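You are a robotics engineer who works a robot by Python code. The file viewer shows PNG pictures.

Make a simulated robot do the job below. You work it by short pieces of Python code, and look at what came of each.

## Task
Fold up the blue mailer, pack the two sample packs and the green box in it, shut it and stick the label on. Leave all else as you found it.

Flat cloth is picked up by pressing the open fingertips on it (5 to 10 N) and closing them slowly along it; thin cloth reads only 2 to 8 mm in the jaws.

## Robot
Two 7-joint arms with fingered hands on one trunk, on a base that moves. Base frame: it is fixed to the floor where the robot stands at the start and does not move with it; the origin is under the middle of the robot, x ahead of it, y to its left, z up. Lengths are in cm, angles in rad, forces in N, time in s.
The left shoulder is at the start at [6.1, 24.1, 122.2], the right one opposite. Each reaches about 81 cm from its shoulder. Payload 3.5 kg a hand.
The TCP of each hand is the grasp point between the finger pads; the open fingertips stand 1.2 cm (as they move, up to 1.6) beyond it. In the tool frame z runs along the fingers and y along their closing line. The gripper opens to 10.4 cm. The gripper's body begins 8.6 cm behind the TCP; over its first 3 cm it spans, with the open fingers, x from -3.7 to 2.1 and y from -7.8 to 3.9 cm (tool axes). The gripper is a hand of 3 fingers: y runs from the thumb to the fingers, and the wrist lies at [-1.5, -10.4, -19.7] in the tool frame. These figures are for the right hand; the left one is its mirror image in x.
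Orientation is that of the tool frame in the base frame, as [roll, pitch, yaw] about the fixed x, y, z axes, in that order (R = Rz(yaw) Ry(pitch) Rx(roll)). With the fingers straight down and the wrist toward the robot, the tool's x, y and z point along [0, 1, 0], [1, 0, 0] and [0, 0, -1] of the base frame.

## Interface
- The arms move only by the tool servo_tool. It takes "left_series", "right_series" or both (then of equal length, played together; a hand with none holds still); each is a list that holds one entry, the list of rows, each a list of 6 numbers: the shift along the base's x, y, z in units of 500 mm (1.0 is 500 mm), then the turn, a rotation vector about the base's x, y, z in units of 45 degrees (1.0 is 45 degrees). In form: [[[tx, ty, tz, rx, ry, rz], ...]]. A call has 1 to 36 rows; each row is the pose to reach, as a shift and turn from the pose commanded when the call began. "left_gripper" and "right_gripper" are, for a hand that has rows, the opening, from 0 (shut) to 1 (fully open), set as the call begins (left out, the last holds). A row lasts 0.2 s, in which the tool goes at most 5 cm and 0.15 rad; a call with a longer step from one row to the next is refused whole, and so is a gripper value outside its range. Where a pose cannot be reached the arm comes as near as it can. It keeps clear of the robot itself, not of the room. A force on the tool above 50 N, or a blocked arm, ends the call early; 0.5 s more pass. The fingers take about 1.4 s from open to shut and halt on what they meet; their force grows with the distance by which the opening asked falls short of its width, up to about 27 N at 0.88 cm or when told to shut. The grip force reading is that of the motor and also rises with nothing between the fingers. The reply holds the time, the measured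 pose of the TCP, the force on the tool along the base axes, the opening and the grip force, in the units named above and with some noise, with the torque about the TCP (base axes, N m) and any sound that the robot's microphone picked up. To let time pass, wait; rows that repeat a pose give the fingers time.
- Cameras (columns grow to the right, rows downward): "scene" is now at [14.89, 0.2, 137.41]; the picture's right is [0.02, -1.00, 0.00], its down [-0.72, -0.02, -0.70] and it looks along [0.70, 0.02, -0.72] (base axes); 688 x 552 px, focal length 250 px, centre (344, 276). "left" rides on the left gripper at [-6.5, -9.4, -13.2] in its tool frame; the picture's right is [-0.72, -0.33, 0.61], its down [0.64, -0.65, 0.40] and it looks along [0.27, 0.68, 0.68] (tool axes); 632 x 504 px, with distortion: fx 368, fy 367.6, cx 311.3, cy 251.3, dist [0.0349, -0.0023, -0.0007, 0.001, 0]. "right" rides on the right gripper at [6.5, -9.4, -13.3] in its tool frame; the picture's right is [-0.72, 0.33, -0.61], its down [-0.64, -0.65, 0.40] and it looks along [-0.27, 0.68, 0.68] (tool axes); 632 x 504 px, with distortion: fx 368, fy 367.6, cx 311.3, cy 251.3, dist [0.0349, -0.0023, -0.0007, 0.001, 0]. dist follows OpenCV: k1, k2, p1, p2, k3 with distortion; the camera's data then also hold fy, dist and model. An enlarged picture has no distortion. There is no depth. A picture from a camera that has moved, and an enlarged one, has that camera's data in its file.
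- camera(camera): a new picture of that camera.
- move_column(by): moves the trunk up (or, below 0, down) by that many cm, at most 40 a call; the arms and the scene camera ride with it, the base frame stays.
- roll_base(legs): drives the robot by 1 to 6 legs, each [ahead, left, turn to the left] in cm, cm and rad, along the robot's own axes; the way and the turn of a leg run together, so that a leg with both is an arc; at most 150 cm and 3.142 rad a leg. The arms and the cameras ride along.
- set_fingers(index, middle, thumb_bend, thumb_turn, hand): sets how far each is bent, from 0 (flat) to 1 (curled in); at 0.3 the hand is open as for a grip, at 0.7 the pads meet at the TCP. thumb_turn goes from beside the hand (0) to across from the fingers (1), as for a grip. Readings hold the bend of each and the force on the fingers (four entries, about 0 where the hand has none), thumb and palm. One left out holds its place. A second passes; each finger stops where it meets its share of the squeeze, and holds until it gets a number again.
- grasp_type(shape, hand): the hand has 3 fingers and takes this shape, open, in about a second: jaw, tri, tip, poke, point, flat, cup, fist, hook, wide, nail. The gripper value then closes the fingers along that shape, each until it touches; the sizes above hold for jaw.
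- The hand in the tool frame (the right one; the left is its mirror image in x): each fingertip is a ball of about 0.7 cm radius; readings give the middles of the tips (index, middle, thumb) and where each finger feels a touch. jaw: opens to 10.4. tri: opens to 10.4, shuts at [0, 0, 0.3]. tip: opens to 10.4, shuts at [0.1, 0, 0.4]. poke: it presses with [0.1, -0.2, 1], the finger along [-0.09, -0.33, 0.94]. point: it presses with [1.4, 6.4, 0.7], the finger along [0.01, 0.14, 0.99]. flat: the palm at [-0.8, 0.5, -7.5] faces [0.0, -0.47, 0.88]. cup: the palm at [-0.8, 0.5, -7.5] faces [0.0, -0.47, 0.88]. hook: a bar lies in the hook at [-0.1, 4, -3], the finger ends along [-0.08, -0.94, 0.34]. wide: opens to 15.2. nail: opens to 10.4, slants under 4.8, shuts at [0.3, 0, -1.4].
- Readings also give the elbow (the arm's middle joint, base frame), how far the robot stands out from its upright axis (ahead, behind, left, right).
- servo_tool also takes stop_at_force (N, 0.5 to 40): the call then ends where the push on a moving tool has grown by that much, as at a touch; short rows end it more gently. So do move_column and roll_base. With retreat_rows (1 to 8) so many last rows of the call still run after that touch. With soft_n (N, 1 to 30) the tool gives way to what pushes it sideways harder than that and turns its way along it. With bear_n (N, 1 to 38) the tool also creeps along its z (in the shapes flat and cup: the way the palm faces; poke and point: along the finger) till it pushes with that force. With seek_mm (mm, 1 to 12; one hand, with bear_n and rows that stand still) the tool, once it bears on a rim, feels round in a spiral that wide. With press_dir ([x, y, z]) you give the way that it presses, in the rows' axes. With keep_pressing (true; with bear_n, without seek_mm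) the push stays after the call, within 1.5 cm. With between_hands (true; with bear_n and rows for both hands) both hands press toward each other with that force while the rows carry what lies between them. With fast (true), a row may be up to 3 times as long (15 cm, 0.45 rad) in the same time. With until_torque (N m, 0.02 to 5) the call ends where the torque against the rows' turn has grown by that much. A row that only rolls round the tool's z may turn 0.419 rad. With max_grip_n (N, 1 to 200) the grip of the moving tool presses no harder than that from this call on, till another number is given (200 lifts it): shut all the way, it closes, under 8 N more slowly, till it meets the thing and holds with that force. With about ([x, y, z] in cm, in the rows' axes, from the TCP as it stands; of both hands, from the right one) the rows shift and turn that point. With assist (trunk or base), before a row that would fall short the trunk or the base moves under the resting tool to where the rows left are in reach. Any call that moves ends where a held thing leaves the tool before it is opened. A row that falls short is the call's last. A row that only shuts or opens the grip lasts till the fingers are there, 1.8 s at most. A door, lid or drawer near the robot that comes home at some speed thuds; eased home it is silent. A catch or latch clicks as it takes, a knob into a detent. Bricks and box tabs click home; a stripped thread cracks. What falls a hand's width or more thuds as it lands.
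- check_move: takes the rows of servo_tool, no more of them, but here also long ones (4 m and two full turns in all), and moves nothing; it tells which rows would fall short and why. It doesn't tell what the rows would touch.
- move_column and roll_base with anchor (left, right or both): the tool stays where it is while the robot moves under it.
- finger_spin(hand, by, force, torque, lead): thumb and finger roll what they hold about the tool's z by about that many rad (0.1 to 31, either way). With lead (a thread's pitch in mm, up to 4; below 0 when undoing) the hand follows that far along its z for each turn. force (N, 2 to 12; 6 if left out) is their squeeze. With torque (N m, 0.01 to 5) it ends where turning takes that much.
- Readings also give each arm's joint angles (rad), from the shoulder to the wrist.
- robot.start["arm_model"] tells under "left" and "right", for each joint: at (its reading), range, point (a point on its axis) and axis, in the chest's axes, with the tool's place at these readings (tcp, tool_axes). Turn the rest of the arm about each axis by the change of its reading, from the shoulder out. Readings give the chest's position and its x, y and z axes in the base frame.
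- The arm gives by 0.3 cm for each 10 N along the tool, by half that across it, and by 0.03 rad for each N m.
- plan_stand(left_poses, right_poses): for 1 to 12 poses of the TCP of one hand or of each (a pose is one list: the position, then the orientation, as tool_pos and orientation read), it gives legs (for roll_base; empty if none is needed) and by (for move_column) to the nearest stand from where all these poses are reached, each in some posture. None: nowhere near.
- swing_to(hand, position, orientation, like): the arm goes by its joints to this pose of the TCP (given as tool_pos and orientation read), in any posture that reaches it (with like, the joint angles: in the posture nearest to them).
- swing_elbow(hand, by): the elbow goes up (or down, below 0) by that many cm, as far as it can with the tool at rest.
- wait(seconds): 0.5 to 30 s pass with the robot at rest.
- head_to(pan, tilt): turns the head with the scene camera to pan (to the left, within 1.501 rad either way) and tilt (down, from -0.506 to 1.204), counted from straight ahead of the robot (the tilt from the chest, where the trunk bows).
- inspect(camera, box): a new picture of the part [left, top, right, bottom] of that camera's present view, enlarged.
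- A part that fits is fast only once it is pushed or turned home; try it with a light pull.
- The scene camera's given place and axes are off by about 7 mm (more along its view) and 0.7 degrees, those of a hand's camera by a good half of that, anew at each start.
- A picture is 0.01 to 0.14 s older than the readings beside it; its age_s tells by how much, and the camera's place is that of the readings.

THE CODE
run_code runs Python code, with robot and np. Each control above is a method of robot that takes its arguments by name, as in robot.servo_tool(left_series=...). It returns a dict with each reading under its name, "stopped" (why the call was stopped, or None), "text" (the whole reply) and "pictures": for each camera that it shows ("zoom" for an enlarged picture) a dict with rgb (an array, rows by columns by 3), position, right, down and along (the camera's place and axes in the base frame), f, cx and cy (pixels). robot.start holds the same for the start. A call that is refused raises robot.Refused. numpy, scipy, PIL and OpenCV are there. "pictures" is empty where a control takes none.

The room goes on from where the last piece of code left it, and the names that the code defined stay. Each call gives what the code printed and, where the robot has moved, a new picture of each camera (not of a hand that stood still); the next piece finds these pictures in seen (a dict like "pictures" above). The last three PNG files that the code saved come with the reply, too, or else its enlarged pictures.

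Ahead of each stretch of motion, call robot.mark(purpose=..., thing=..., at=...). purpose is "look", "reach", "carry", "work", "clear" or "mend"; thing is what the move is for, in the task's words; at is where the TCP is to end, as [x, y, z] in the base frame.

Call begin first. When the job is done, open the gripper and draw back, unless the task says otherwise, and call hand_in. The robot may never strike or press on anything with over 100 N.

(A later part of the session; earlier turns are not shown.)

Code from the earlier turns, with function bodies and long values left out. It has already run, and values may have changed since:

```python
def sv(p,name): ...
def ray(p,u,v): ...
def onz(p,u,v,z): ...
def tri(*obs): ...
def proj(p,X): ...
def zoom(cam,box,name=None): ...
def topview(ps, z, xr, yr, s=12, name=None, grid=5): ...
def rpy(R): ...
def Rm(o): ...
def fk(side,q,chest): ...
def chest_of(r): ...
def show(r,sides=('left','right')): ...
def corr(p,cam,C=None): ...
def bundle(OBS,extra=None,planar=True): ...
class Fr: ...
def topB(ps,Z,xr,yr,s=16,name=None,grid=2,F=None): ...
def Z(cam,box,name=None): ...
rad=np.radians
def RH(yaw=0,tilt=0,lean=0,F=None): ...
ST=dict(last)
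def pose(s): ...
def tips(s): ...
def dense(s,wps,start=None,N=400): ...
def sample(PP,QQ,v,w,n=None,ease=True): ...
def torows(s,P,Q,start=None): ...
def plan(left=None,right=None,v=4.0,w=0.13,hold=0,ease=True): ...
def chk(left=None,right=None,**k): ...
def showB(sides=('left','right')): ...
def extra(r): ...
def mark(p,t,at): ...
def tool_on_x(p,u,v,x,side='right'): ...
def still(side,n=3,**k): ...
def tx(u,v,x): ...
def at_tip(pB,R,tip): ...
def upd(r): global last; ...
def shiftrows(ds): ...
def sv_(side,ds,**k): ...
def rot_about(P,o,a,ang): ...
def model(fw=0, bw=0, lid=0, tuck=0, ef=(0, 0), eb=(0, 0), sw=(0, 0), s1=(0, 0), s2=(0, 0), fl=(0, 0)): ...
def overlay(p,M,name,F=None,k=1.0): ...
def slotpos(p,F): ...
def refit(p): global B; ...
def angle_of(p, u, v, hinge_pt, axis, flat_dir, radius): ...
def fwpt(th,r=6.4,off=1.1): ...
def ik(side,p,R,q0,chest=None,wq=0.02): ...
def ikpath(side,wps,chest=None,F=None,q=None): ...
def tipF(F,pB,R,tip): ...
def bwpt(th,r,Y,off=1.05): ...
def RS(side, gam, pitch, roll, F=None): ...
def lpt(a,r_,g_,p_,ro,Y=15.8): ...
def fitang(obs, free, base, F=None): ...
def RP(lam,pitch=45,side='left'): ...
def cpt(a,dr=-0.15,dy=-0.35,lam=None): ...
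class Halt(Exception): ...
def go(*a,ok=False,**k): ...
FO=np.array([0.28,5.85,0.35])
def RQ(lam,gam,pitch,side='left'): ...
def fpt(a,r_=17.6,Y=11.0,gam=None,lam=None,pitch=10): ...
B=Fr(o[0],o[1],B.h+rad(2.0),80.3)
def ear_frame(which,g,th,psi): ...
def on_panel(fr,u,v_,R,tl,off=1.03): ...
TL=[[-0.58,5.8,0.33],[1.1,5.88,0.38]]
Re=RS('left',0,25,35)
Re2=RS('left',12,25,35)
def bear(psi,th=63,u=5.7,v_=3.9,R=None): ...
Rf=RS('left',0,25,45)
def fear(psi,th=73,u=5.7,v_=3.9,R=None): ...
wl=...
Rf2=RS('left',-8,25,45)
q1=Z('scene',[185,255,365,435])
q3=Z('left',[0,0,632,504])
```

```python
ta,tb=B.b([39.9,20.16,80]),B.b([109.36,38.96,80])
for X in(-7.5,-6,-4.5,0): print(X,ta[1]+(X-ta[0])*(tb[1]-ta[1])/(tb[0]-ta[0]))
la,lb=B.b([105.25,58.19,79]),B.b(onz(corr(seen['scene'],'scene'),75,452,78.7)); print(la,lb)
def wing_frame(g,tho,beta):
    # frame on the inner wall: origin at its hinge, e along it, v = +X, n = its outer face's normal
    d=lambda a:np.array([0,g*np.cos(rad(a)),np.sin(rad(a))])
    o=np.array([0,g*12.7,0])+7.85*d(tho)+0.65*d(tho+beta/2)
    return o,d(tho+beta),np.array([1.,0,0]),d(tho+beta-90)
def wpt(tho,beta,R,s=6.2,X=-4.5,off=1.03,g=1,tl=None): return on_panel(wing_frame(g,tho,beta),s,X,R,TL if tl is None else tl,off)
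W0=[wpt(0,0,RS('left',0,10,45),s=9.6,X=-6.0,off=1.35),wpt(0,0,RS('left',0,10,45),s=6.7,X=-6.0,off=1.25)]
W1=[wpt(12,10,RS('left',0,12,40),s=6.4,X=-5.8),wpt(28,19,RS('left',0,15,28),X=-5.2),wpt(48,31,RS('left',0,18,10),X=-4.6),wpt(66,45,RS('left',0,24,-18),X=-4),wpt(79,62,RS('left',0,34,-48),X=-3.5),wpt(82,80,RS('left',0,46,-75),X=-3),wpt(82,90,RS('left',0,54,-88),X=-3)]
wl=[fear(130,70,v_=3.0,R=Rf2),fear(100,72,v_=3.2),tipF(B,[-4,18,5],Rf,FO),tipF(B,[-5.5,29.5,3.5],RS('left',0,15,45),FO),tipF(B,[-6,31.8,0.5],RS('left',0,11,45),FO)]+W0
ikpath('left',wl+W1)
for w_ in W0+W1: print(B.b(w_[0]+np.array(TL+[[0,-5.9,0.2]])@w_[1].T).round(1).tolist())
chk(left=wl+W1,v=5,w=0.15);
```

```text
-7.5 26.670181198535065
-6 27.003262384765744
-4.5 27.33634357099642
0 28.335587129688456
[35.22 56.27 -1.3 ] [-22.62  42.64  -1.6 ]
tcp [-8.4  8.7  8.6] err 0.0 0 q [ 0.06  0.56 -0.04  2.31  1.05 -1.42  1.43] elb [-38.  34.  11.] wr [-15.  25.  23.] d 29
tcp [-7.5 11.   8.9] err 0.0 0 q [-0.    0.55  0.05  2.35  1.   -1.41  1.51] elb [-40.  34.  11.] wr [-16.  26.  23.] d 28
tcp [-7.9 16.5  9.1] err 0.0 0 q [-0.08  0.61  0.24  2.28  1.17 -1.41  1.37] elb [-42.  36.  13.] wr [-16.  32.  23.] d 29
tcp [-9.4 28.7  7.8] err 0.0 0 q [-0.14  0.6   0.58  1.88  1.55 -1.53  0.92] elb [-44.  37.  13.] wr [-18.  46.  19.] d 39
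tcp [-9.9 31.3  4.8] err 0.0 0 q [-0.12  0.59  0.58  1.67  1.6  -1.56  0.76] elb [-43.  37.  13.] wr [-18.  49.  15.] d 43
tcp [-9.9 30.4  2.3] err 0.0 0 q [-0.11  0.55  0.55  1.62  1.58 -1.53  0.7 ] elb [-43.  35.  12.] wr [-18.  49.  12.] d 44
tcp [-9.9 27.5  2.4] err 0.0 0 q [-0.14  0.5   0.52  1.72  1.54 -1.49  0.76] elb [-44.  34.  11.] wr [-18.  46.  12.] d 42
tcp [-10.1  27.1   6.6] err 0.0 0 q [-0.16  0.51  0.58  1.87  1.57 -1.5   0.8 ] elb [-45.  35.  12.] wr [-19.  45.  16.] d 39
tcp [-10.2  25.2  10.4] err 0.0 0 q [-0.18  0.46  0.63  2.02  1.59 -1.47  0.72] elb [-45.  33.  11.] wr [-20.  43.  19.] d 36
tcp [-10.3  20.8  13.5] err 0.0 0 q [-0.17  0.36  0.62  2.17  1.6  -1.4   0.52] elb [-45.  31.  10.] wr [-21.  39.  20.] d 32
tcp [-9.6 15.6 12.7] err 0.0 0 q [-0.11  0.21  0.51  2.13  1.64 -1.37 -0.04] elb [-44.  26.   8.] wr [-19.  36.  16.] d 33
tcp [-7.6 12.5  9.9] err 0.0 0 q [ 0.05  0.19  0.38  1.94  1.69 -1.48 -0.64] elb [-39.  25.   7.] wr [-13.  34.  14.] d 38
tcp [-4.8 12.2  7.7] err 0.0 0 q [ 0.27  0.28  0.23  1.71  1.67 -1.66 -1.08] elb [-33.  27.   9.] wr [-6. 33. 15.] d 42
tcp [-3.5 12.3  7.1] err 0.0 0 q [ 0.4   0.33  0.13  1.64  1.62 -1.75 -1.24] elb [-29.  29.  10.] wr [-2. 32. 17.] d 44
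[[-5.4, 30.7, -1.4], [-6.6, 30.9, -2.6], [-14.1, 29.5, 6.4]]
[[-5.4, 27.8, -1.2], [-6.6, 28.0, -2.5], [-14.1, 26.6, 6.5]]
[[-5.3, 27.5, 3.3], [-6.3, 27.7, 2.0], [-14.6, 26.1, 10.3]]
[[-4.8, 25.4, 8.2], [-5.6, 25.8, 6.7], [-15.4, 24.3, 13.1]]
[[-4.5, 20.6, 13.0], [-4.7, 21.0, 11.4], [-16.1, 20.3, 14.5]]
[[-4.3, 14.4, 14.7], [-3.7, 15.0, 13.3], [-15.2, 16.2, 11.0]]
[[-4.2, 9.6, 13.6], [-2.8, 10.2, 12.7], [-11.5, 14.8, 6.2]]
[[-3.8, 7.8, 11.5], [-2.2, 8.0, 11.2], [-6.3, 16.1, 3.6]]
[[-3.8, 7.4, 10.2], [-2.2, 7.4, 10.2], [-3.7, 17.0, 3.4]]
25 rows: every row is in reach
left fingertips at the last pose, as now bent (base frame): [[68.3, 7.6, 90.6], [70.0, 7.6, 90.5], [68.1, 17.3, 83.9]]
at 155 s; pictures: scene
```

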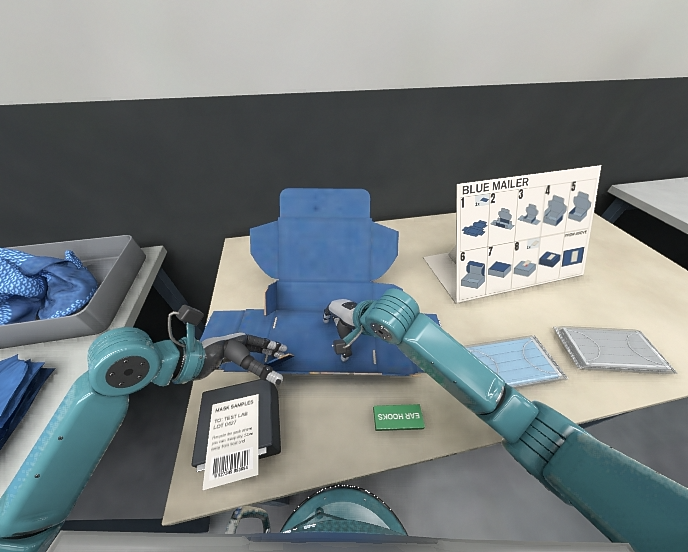

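```python
Rw0=RS('left',0,10,66)
W0=[wpt(0,0,Rw0,s=10.2,X=-5.9,off=1.5),wpt(0,0,Rw0,s=6.95,X=-5.9,off=1.3)]
wl=[fear(130,70,v_=3.0,R=Rf2),fear(100,72,v_=3.2),tipF(B,[-4,18,5],Rf,FO),tipF(B,[-5.5,29.5,3.5],RS('left',0,14,58),FO),tipF(B,[-5.9,31.8,0.5],Rw0,FO),W0[0]]
mark("reach","side wall of the blue mailer",W0[1][0])
go(left=wl,v=3.2)
go(left=[W0[1]],v=0.6,stop_at_force=3,ok=True); print(ST['left_touch'])
q1=Z('scene',[165,255,345,405]); overlay(q1,model(fw=70,bw=48,lid=3,fl=(0,33),eb=(0,84),ef=(0,85)),'a.png',k=1.3)
q3=Z('left',[130,60,530,380],'b.png')
```

```text
> left joints allow a turn about the tool's z of: [2.094, -1.396]
left B [-8.08 30.85  3.58] tips [[-5.13, 31.44, -1.55], [-6.68, 31.5, -2.29], [-10.48, 29.81, 8.9]] F [0.2, -0.6, -0.5] open 9.6 g 0.0 ff [0.1, 0.0, 0.0, 0.0, 0.0, 0.1] elb [30.39, 38.52, 95.66] q [-0.044, 0.756, 0.37, 1.602, 1.599, -1.555, 1.117]
STOPPED stopped in row 7 (left hand): the force on the tool changed by as much as was asked; the commanded pose now lies on the row's line, as far along as the tool got
  > left joints allow a turn about the tool's z of: [2.094, -1.571]
  > stopped in row 7 (left hand): the force on the tool changed by as much as was asked; the commanded pose now lies on the row's line, as far along as the tool got
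left B [-8.03 27.69  3.82] tips [[-5.09, 28.32, -1.31], [-6.63, 28.35, -1.98], [-10.42, 26.62, 9.14]] F [-0.5, 1.6, -0.1] open 9.78 g 0.0 ff [1.9, 0.0, 0.1, 0.0, 0.1, 0.0] elb [29.79, 38.06, 95.13] q [-0.068, 0.721, 0.346, 1.717, 1.562, -1.515, 1.201]
[[-0.81, 5.91, 0.71], None, None]
at 161 s; pictures: scene, left, a.png, b.png
```

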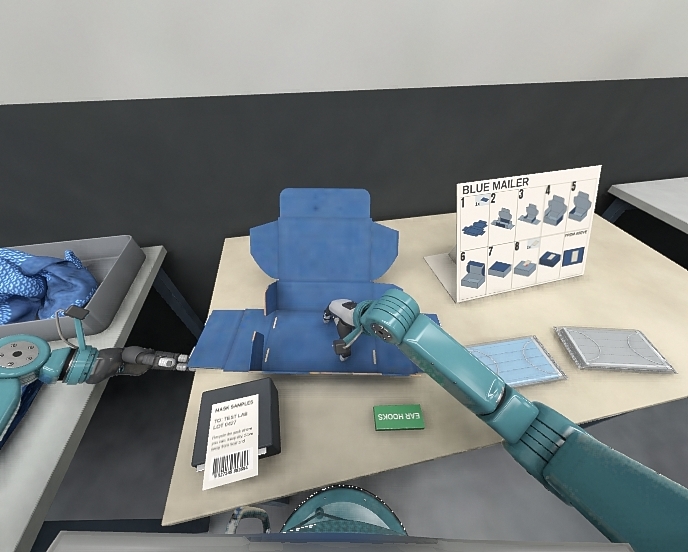

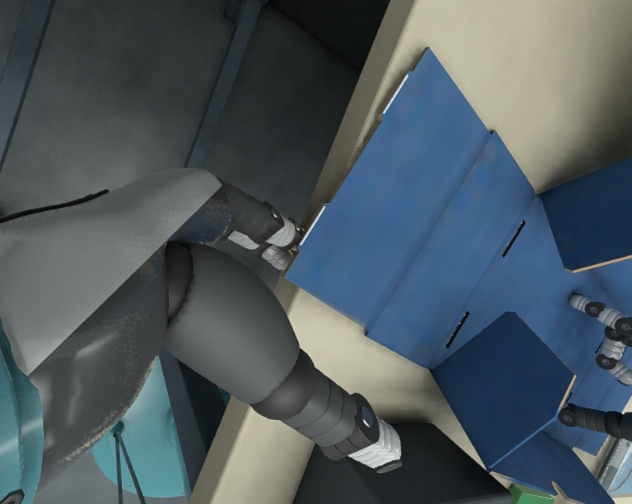

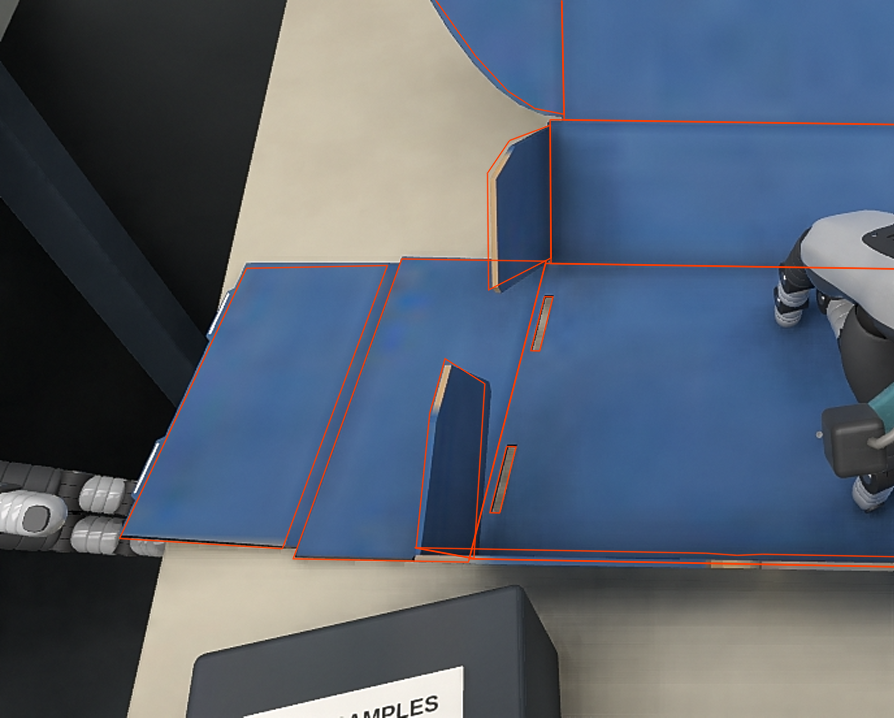

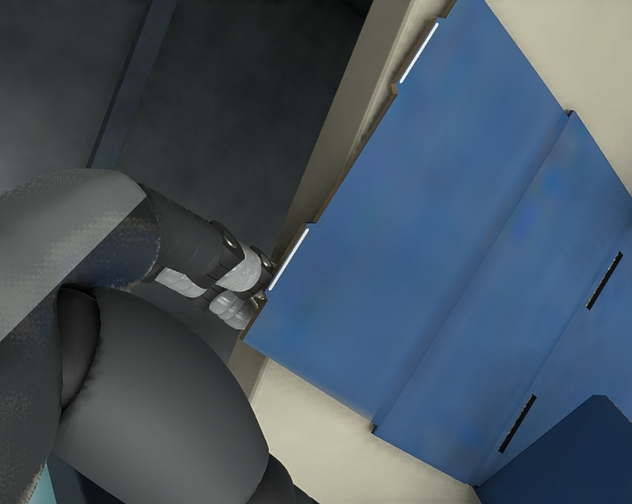

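```python
W1=[tipF(B,[-5.8,28.36,-0.3],Rw0,FO),tipF(B,[-5.7,28.2,0.95],Rw0,FO),wpt(10,8,RS('left',0,10,60),s=6.2,X=-5.4),wpt(27,19,RS('left',0,14,36),s=6.0,X=-4.8),wpt(45,32,RS('left',0,19,15),s=6.0,X=-4.2)]
mark("work","side wall of the blue mailer",W1[-1][0])
go(left=W1,v=1.6); print(ST['left_touch'],ST['right_contact_force'])
K=dict(fw=67,bw=48,lid=3,fl=(0,33),eb=(0,85),ef=(0,85),sw=(0,45),s1=(0,16),s2=(0,16))
q1=Z('scene',[165,235,365,405]); overlay(q1,model(**K),'a.png',k=1.3)
q3=Z('right',[0,0,400,320]); overlay(q3,model(**K),'b.png')
```

```text
> left joints allow a turn about the tool's z of: [3.316, -2.618]
left B [-9.86 21.15 13.36] tips [[-3.89, 21.23, 12.5], [-4.47, 21.61, 10.77], [-15.58, 20.56, 14.83]] F [-0.4, 1.2, -1.6] open 9.49 g 0.1 ff [0.9, 0.0, 0.1, 0.0, 0.0, 0.1] elb [25.19, 31.99, 92.16] q [-0.215, 0.475, 0.572, 2.178, 1.6, -1.318, 0.628]
[[-1.13, 5.95, 0.74], None, None] [1.0, 0.4, 15.9]
at 165 s; pictures: scene, left, a.png, b.png
```

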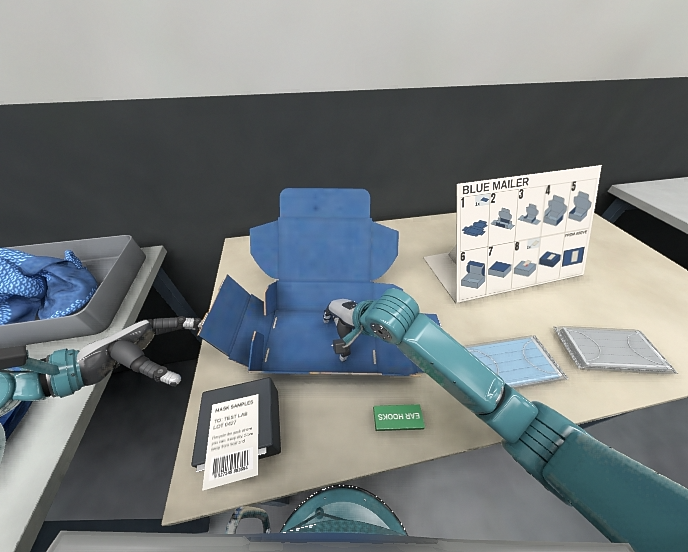

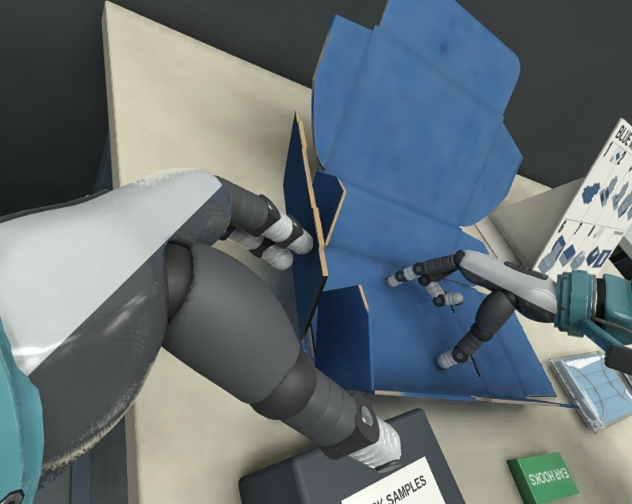

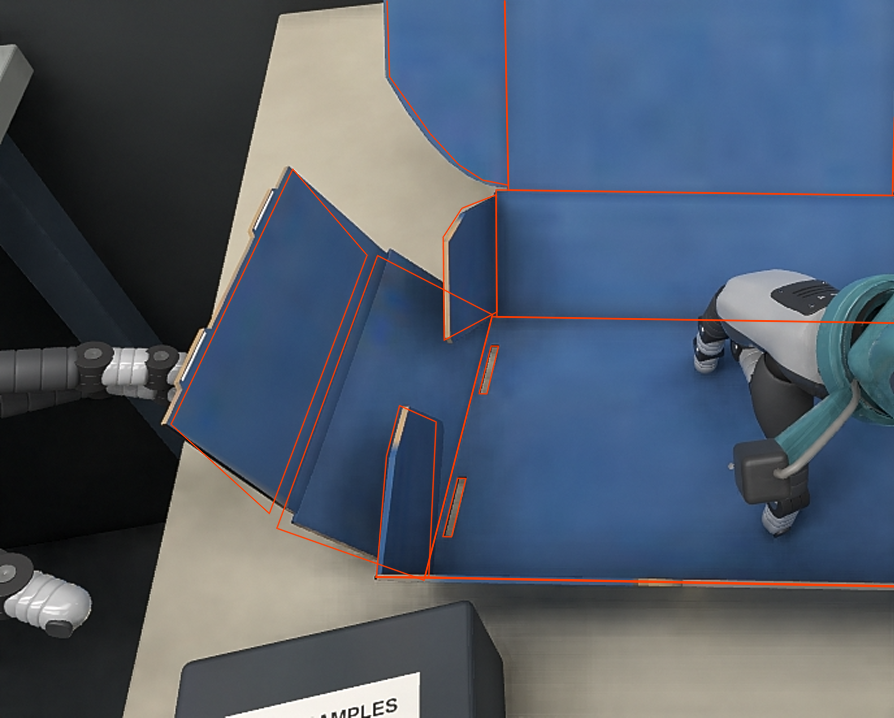

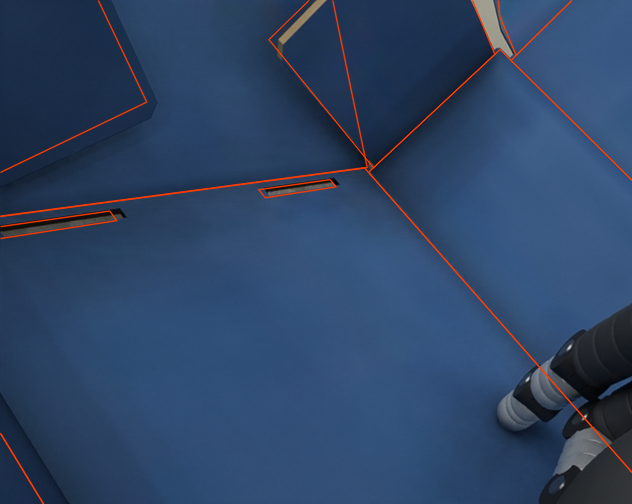

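```python
k=1.3
K=fitang([(q1,'in1',2,291/k,168/k),(q1,'in1',1,168/k,424/k),(q1,'out1',2,390/k,252/k),(q1,'out1',1,295/k,519/k)],['sw1','s11'],dict(fw=67,bw=48,lid=3,fl=(0,33),eb=(0,85),ef=(0,85),sw=(0,53),s1=(0,8),s2=(0,8)))
tho,bt=K['sw'][1],K['s1'][1]+8
o,e,v,n=wing_frame(1,tho,bt); T=B.b(tips('left'))
print(tho,bt,[(round((t-o)@e,2),round((t-o)@n,2)) for t in T])
def gpt(tho,beta,al,X=-1.2,g=1,side='left',ds=0):
    sm=np.interp(al,[20,40,60,75,90],[7.35,7.05,6.75,6.5,6.0])+ds
    R=RS(side,0,min(tho+beta-al,89.9),0)
    return on_panel(wing_frame(g,tho,beta),sm,X,R,[TL[1]] if side=='left' else [TR[1]],1.0)
TR=[[0.58,5.8,0.33],[-1.1,5.88,0.38]]
G=[gpt(tho-1,bt,48,X=-1.8,ds=0.15),gpt(54,32,50),gpt(57,48,52),gpt(60,64,58),gpt(63,78,66)]
ikpath('left',G)
for w_ in G: print(B.b(w_[0]+np.array(TL+[[0,-5.9,0.2]])@w_[1].T).round(1).tolist())
chk(left=G,v=2);
```

```text
{'sw1': np.float64(53.5), 's11': np.float64(8.7)} res [-1.1 -5.  -1.4 -5.2 -1.  -4.1 -4.2  1.2]
53.49725954478832 16.72045694197302 [(np.float64(6.48), np.float64(1.44)), (np.float64(4.99), np.float64(2.39)), (np.float64(8.45), np.float64(0.02))]
tcp [-7.7 21.2 14.2] err 0.0 0 q [-0.11  0.44  0.55  2.08  1.67 -1.31  0.34] elb [-43.  33.  10.] wr [-18.  40.  20.] d 34
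tcp [-7.1 18.7 14.9] err 0.0 0 q [-0.06  0.52  0.45  2.28  1.4  -1.32  0.52] elb [-42.  35.  11.] wr [-18.  36.  25.] d 30
tcp [-7.1 15.6 15.1] err 0.0 0 q [ 0.08  0.59  0.24  2.47  1.06 -1.47  0.73] elb [-38.  36.  12.] wr [-18.  29.  30.] d 25
tcp [-7.1 12.8 14.4] err 1.2 2 q [ 0.32  0.59 -0.07  2.49  0.81 -1.67  0.83] elb [-32.  35.  12.] wr [-16.  23.  32.] d 24
tcp [-7.1 10.6 13.2] err 1.5 2 q [ 0.47  0.52 -0.33  2.49  0.57 -1.84  0.87] elb [-28.  33.  12.] wr [-15.  17.  32.] d 24
[[-1.9, 20.7, 14.6], [-1.8, 21.2, 13.1], [-13.6, 21.0, 14.2]]
[[-1.3, 18.1, 15.2], [-1.2, 19.0, 13.8], [-13.0, 18.5, 14.8]]
[[-1.3, 15.0, 15.2], [-1.2, 16.3, 14.1], [-13.0, 15.5, 14.9]]
[[-1.3, 12.1, 14.4], [-1.2, 13.6, 13.6], [-13.0, 12.7, 14.2]]
[[-1.3, 10.0, 13.1], [-1.2, 11.6, 12.6], [-13.0, 10.6, 13.1]]
11 rows: left hand would fall short: row 9, 10, 11 (row 9: joint 4 at its end (1 is at the shoulder); short by 1.7 cm and 0.122 rad; the last pose is in reach with the trunk moved by 5.0 cm; with assist the robot looks for a place from which the rows are in reach)
left fingertips at the last pose, as now bent (base frame): [[70.0, 10.3, 93.2], [70.9, 11.9, 92.9], [59.2, 10.3, 93.4]]
at 167 s; pictures: scene
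```

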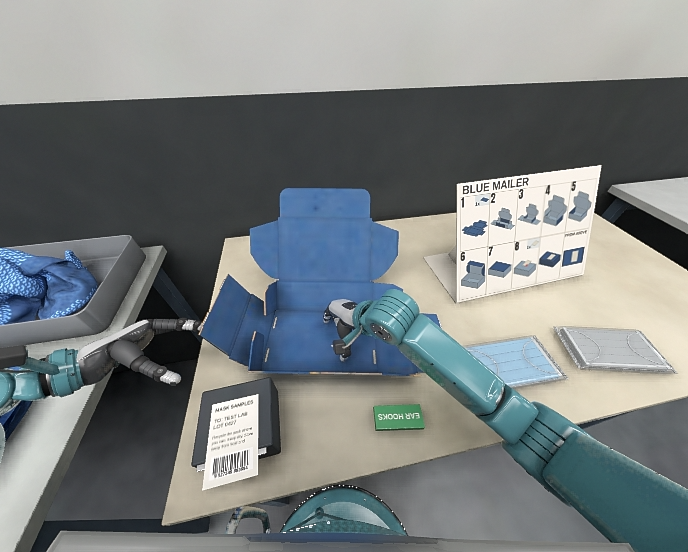

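```python
mark("work","side wall of the blue mailer",pose('left')[0])
r=upd(robot.move_column(by=6,anchor="both")); extra(r); showB(); print(ST['chest position'],r.get('right_still pressing with'),ST['left_touch'])
q1=Z('scene',[175,235,405,405]); refit(q1); overlay(q1,model(**K),'a.png',k=1.5)
G=[gpt(tho-1,bt,48,X=-1.6,ds=0.15),gpt(54,32,50,X=-0.8),gpt(57,48,52,X=-0.5),gpt(60,64,58,X=-0.5),gpt(63,78,66,X=-0.5)]
ikpath('left',G);chk(left=G,v=2);
```

```text
left B [-9.79 21.22 13.37] tips [[-4.82, 21.0, 12.45], [-4.39, 21.68, 10.79], [-15.51, 20.62, 14.83]] F [-0.2, 1.0, -1.8] open 9.4 g 0.0 ff [0.7, 0.0, 0.0, 0.1, 0.1, 0.0] elb [24.84, 29.93, 96.31] q [-0.215, 0.401, 0.478, 1.995, 1.539, -1.293, 0.44]
right B [ 0.34 -2.63  1.01] tips [[4.93, -0.38, 0.73], [0.84, -4.65, 5.34], [-4.85, -4.89, 0.9]] F [-0.5, 0.2, 14.9] open 8.46 g 0.2 ff [8.1, 0.0, 0.0, 0.0, 7.1, 0.1] elb [48.88, -34.65, 97.27] q [0.574, 0.216, -0.887, 1.627, 0.384, -1.072, 0.569]
[30.71, -7.1, 123.3] 15 [[-0.91, 5.08, 0.96], None, None]
slots [(0, -1), (1, -1), (1, 1)] shift [0.3  0.03] deg 1.1475262117394616 res 0.12104169944531229
[72.94  0.41 80.3 ] 3.7726784520547496
tcp [-7.5 21.2 14.2] err 0.0 0 q [-0.13  0.36  0.48  1.92  1.61 -1.28  0.15] elb [-44.  31.  15.] wr [-18.  40.  20.] d 38
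tcp [-6.7 18.7 14.9] err 0.0 0 q [-0.1   0.4   0.38  2.13  1.31 -1.27  0.33] elb [-43.  32.  15.] wr [-17.  36.  25.] d 33
tcp [-6.4 15.6 15.1] err 0.0 0 q [-0.01  0.42  0.19  2.33  0.91 -1.4   0.52] elb [-40.  32.  15.] wr [-17.  29.  30.] d 28
tcp [-6.4 12.8 14.4] err 0.0 0 q [ 0.1   0.4  -0.05  2.42  0.57 -1.56  0.61] elb [-37.  31.  15.] wr [-17.  22.  32.] d 26
tcp [-6.4 10.6 13.2] err 0.0 0 q [ 0.18  0.36 -0.26  2.42  0.32 -1.66  0.64] elb [-35.  29.  15.] wr [-17.  17.  32.] d 26
11 rows: every row is in reach
left fingertips at the last pose, as now bent (base frame): [[70.8, 10.2, 93.3], [71.6, 11.9, 92.9], [59.9, 10.1, 93.5]]
at 170 s; pictures: scene, a.png
```

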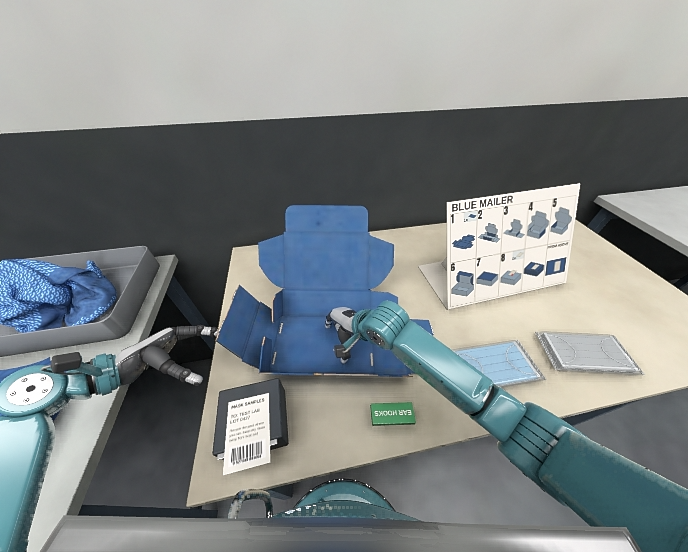

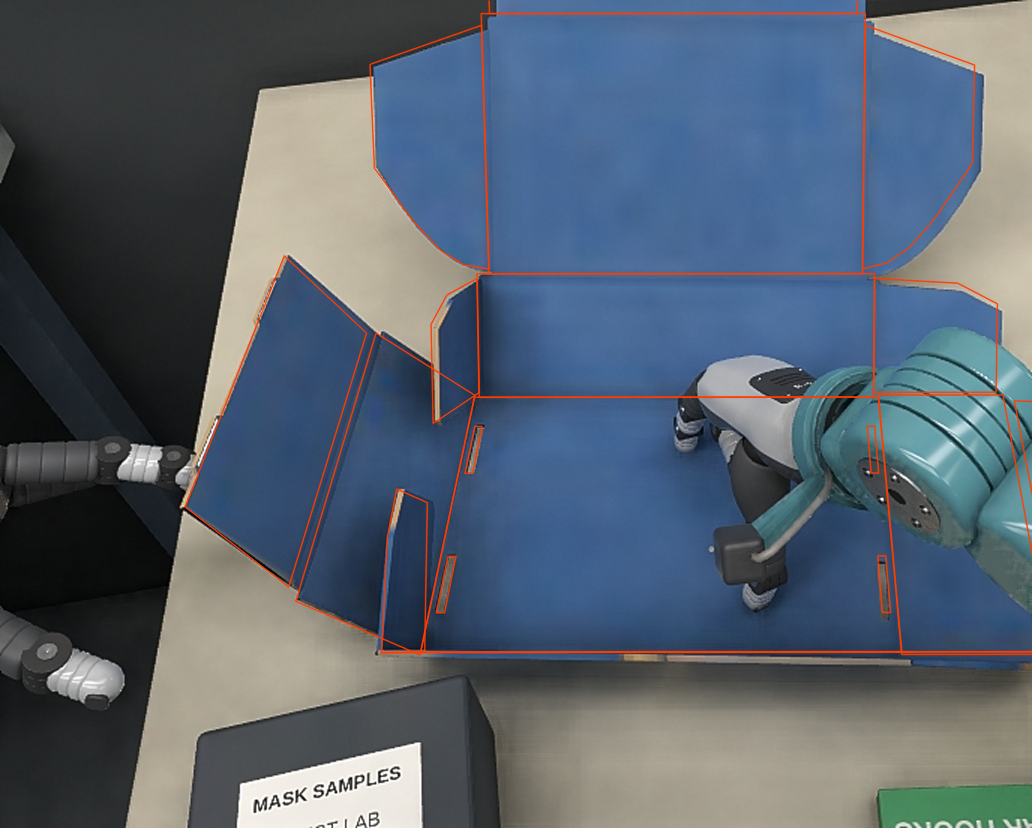

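```python
go(left=[G[0]],v=1.0,left_gripper=1.0); print(ST['left_touch'])
q3=Z('left',[200,120,420,340],'b.png')
q1=Z('scene',[175,265,305,385]); overlay(q1,model(**K),'a.png',k=1.2)
```

```text
> left joints allow a turn about the tool's z of: [2.618, -3.142]
left B [-7.47 21.04 14.17] tips [[-2.45, 20.37, 14.51], [-1.58, 21.1, 12.99], [-13.4, 20.92, 14.18]] F [0.2, 0.7, 0.4] open 9.5 g 0.1 ff [0.7, 0.0, 0.0, 0.0, 0.1, 0.1] elb [26.97, 28.96, 95.47] q [-0.134, 0.37, 0.466, 1.918, 1.611, -1.271, 0.157]
[[-0.89, 4.91, 0.99], None, None]
at 174 s; pictures: scene, left, b.png, a.png
```

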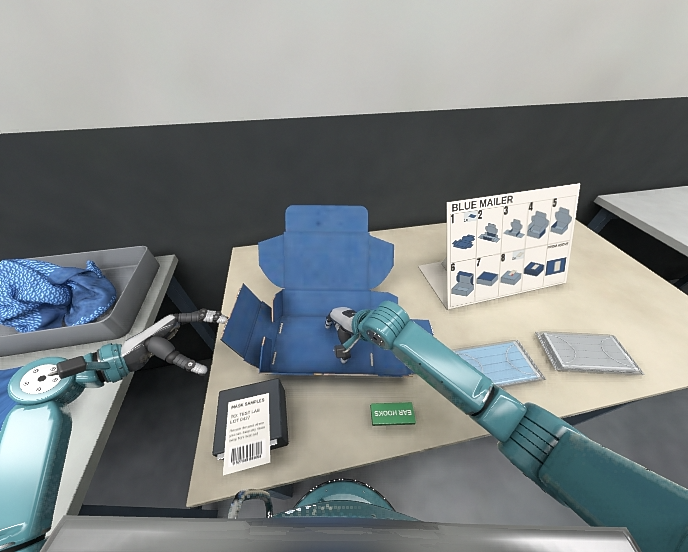

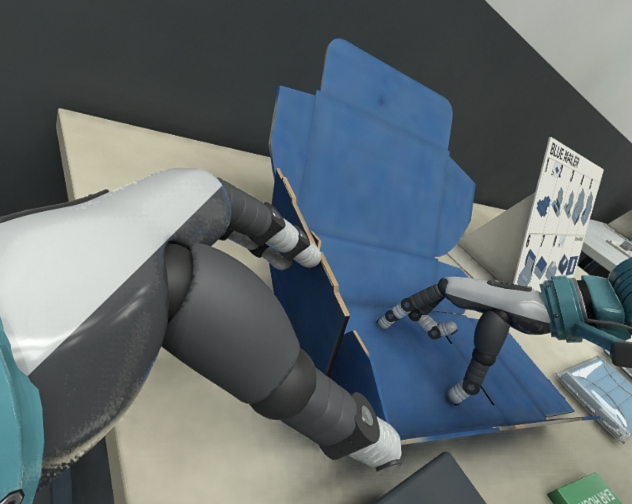

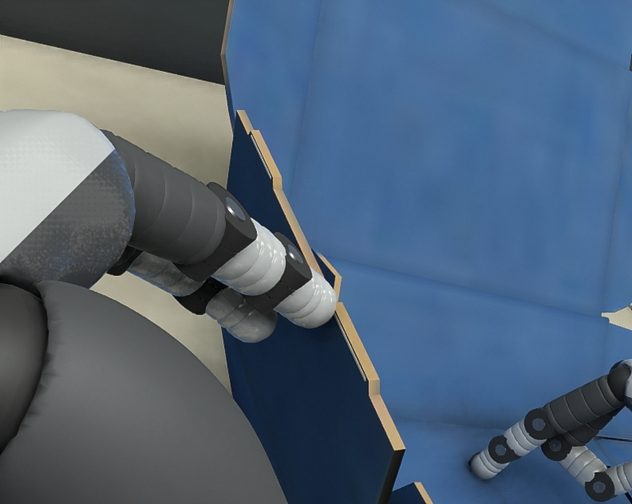

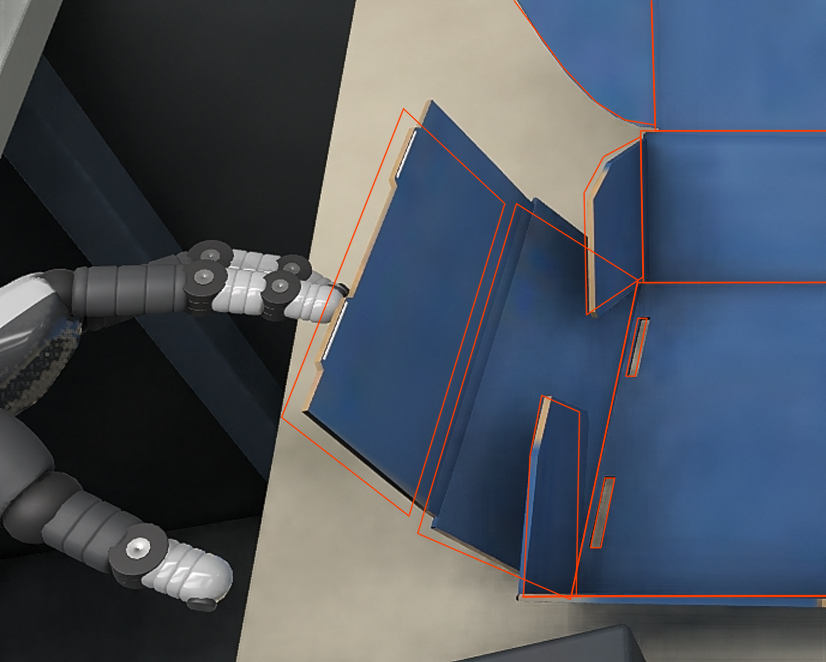

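```python
p0,Rg=pose('left')
go(left=[(p0+B.R@[1.2,0.15,0.95],RS('left',0,25,0))],v=0.6); print(ST['left_touch'])
q3=Z('left',[200,120,420,340],'b.png')
q1=Z('scene',[175,265,305,385]); overlay(q1,model(**K),'a.png',k=1.2)
```

```text
> left joints allow a turn about the tool's z of: [2.793, -2.967]
left B [-6.3  21.31 15.23] tips [[-0.44, 20.81, 15.67], [-0.41, 21.45, 14.09], [-12.23, 21.18, 15.2]] F [-0.7, 0.1, -0.2] open 9.82 g 0.1 ff [0.0, 0.5, 0.0, 0.0, 0.0, 0.0] elb [27.68, 30.09, 95.81] q [-0.099, 0.41, 0.447, 1.951, 1.555, -1.26, 0.213]
[None, [0.91, 6.16, 0.95], None]
at 179 s; pictures: scene, left, b.png, a.png
```

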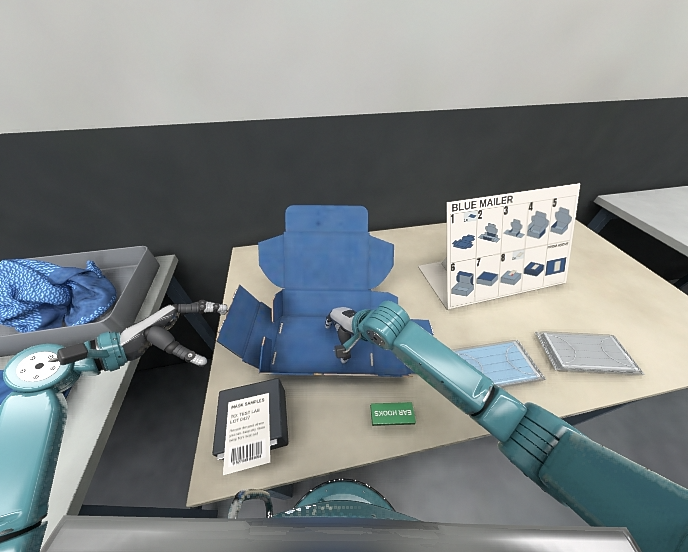

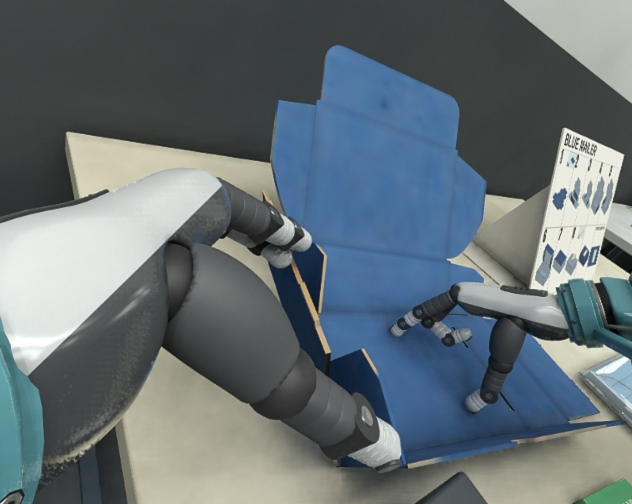

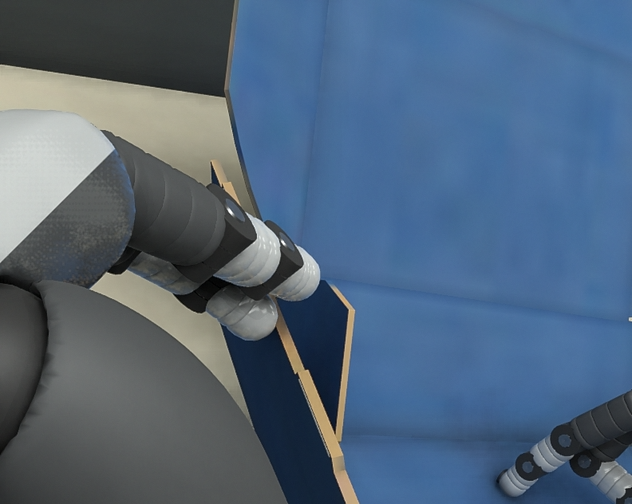

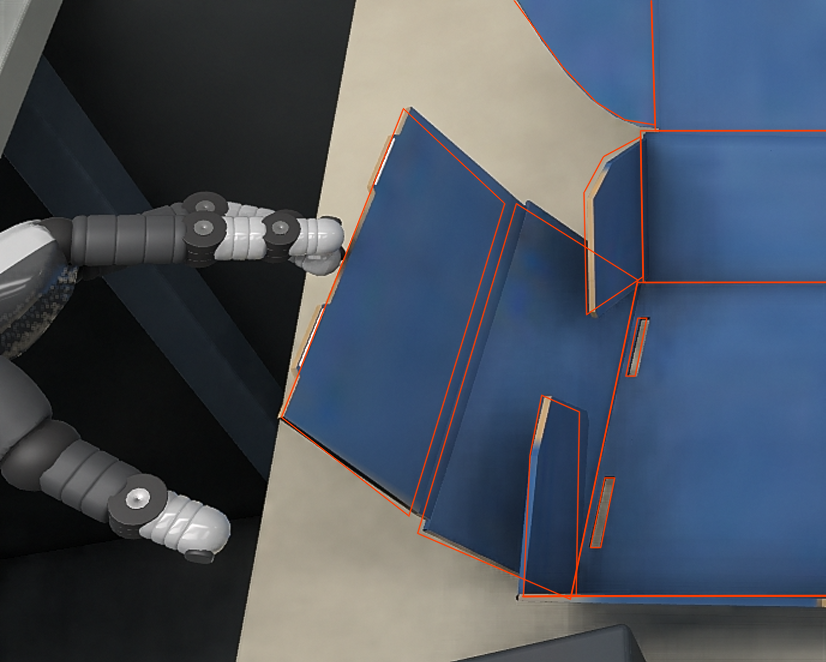

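```python
import inspect as _i
print(K)
showB()
from PIL import Image
p=robot.camera(camera='scene')['pictures']['scene']; Image.fromarray(p['rgb']).save('s.png')
p=robot.camera(camera='left')['pictures']['left']; Image.fromarray(p['rgb']).save('l.png')
p=robot.camera(camera='right')['pictures']['right']; Image.fromarray(p['rgb']).save('r.png')
```

```text
{'fw': 67, 'bw': 48, 'lid': 3, 'fl': [0, 33], 'eb': [0, 85], 'ef': [0, 85], 'sw': [0, np.float64(53.49725954478832)], 's1': [0, np.float64(8.720456941973017)], 's2': [0, 8]}
left B [-6.3  21.31 15.23] tips [[-0.44, 20.81, 15.67], [-0.41, 21.45, 14.09], [-12.23, 21.18, 15.2]] F [-0.7, 0.1, -0.2] open 9.82 g 0.1 ff [0.0, 0.5, 0.0, 0.0, 0.0, 0.0] elb [27.68, 30.09, 95.81] q [-0.099, 0.41, 0.447, 1.951, 1.555, -1.26, 0.213]
right B [-0.05 -2.67  1.  ] tips [[4.62, -0.54, 0.76], [0.41, -4.71, 5.33], [-5.12, -4.86, 0.92]] F [-0.2, 0.9, 14.6] open 8.47 g 0.1 ff [8.9, 0.1, 0.0, 0.1, 5.7, 0.1] elb [48.88, -34.65, 97.27] q [0.574, 0.218, -0.887, 1.627, 0.387, -1.068, 0.562]
at 182 s; pictures: s.png, l.png, r.png
```

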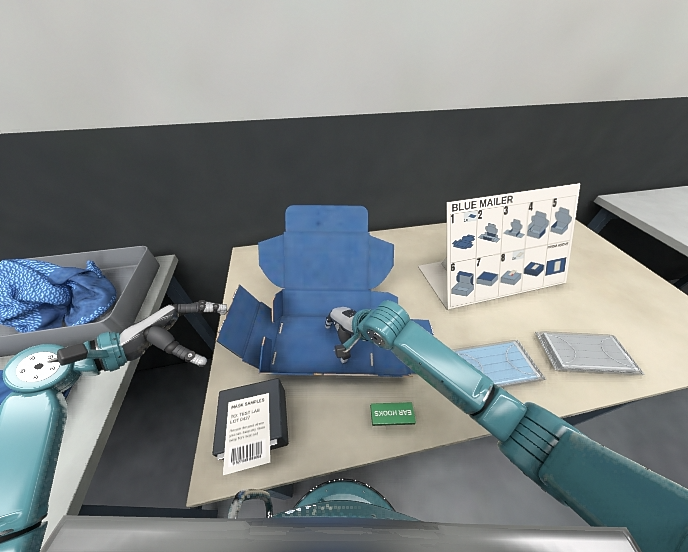

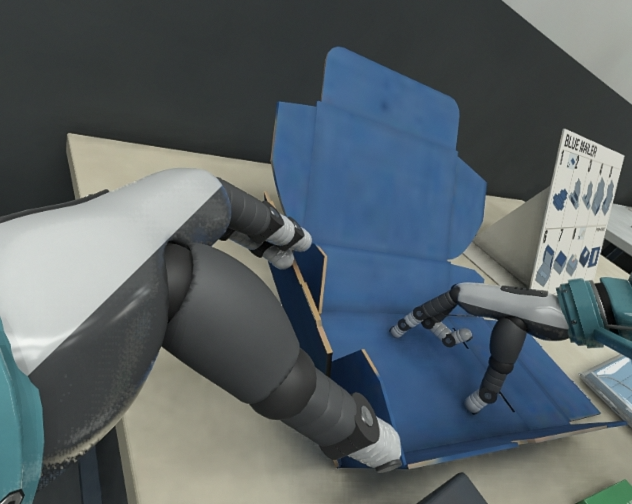

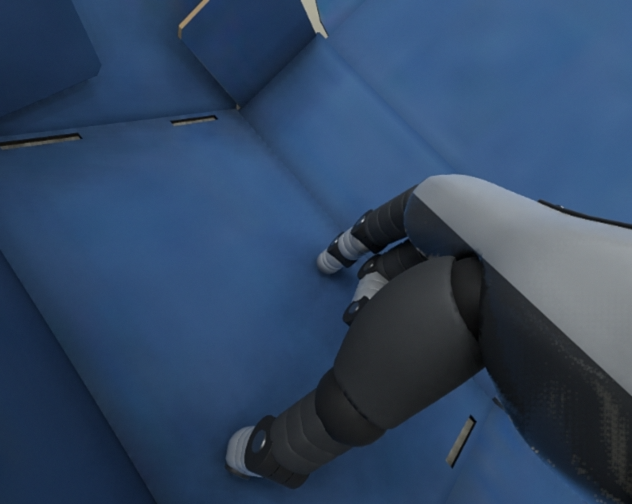

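```python
pz=Z('scene',[200,190,440,390]); overlay(pz,model(**K),'a.png',k=1.5)
pc=Z('scene',[440,180,590,310]); Image.fromarray(pc['rgb']).resize((1200,int(1200*pc['rgb'].shape[0]/pc['rgb'].shape[1])),Image.BICUBIC).save('b.png')
pl=Z('left',[200,140,460,480]); overlay(pl,model(**K),'c.png',k=1.5)
print(pz['rgb'].shape)
```

```text
(552, 688, 3)
at 186 s; pictures: a.png, b.png, c.png
```

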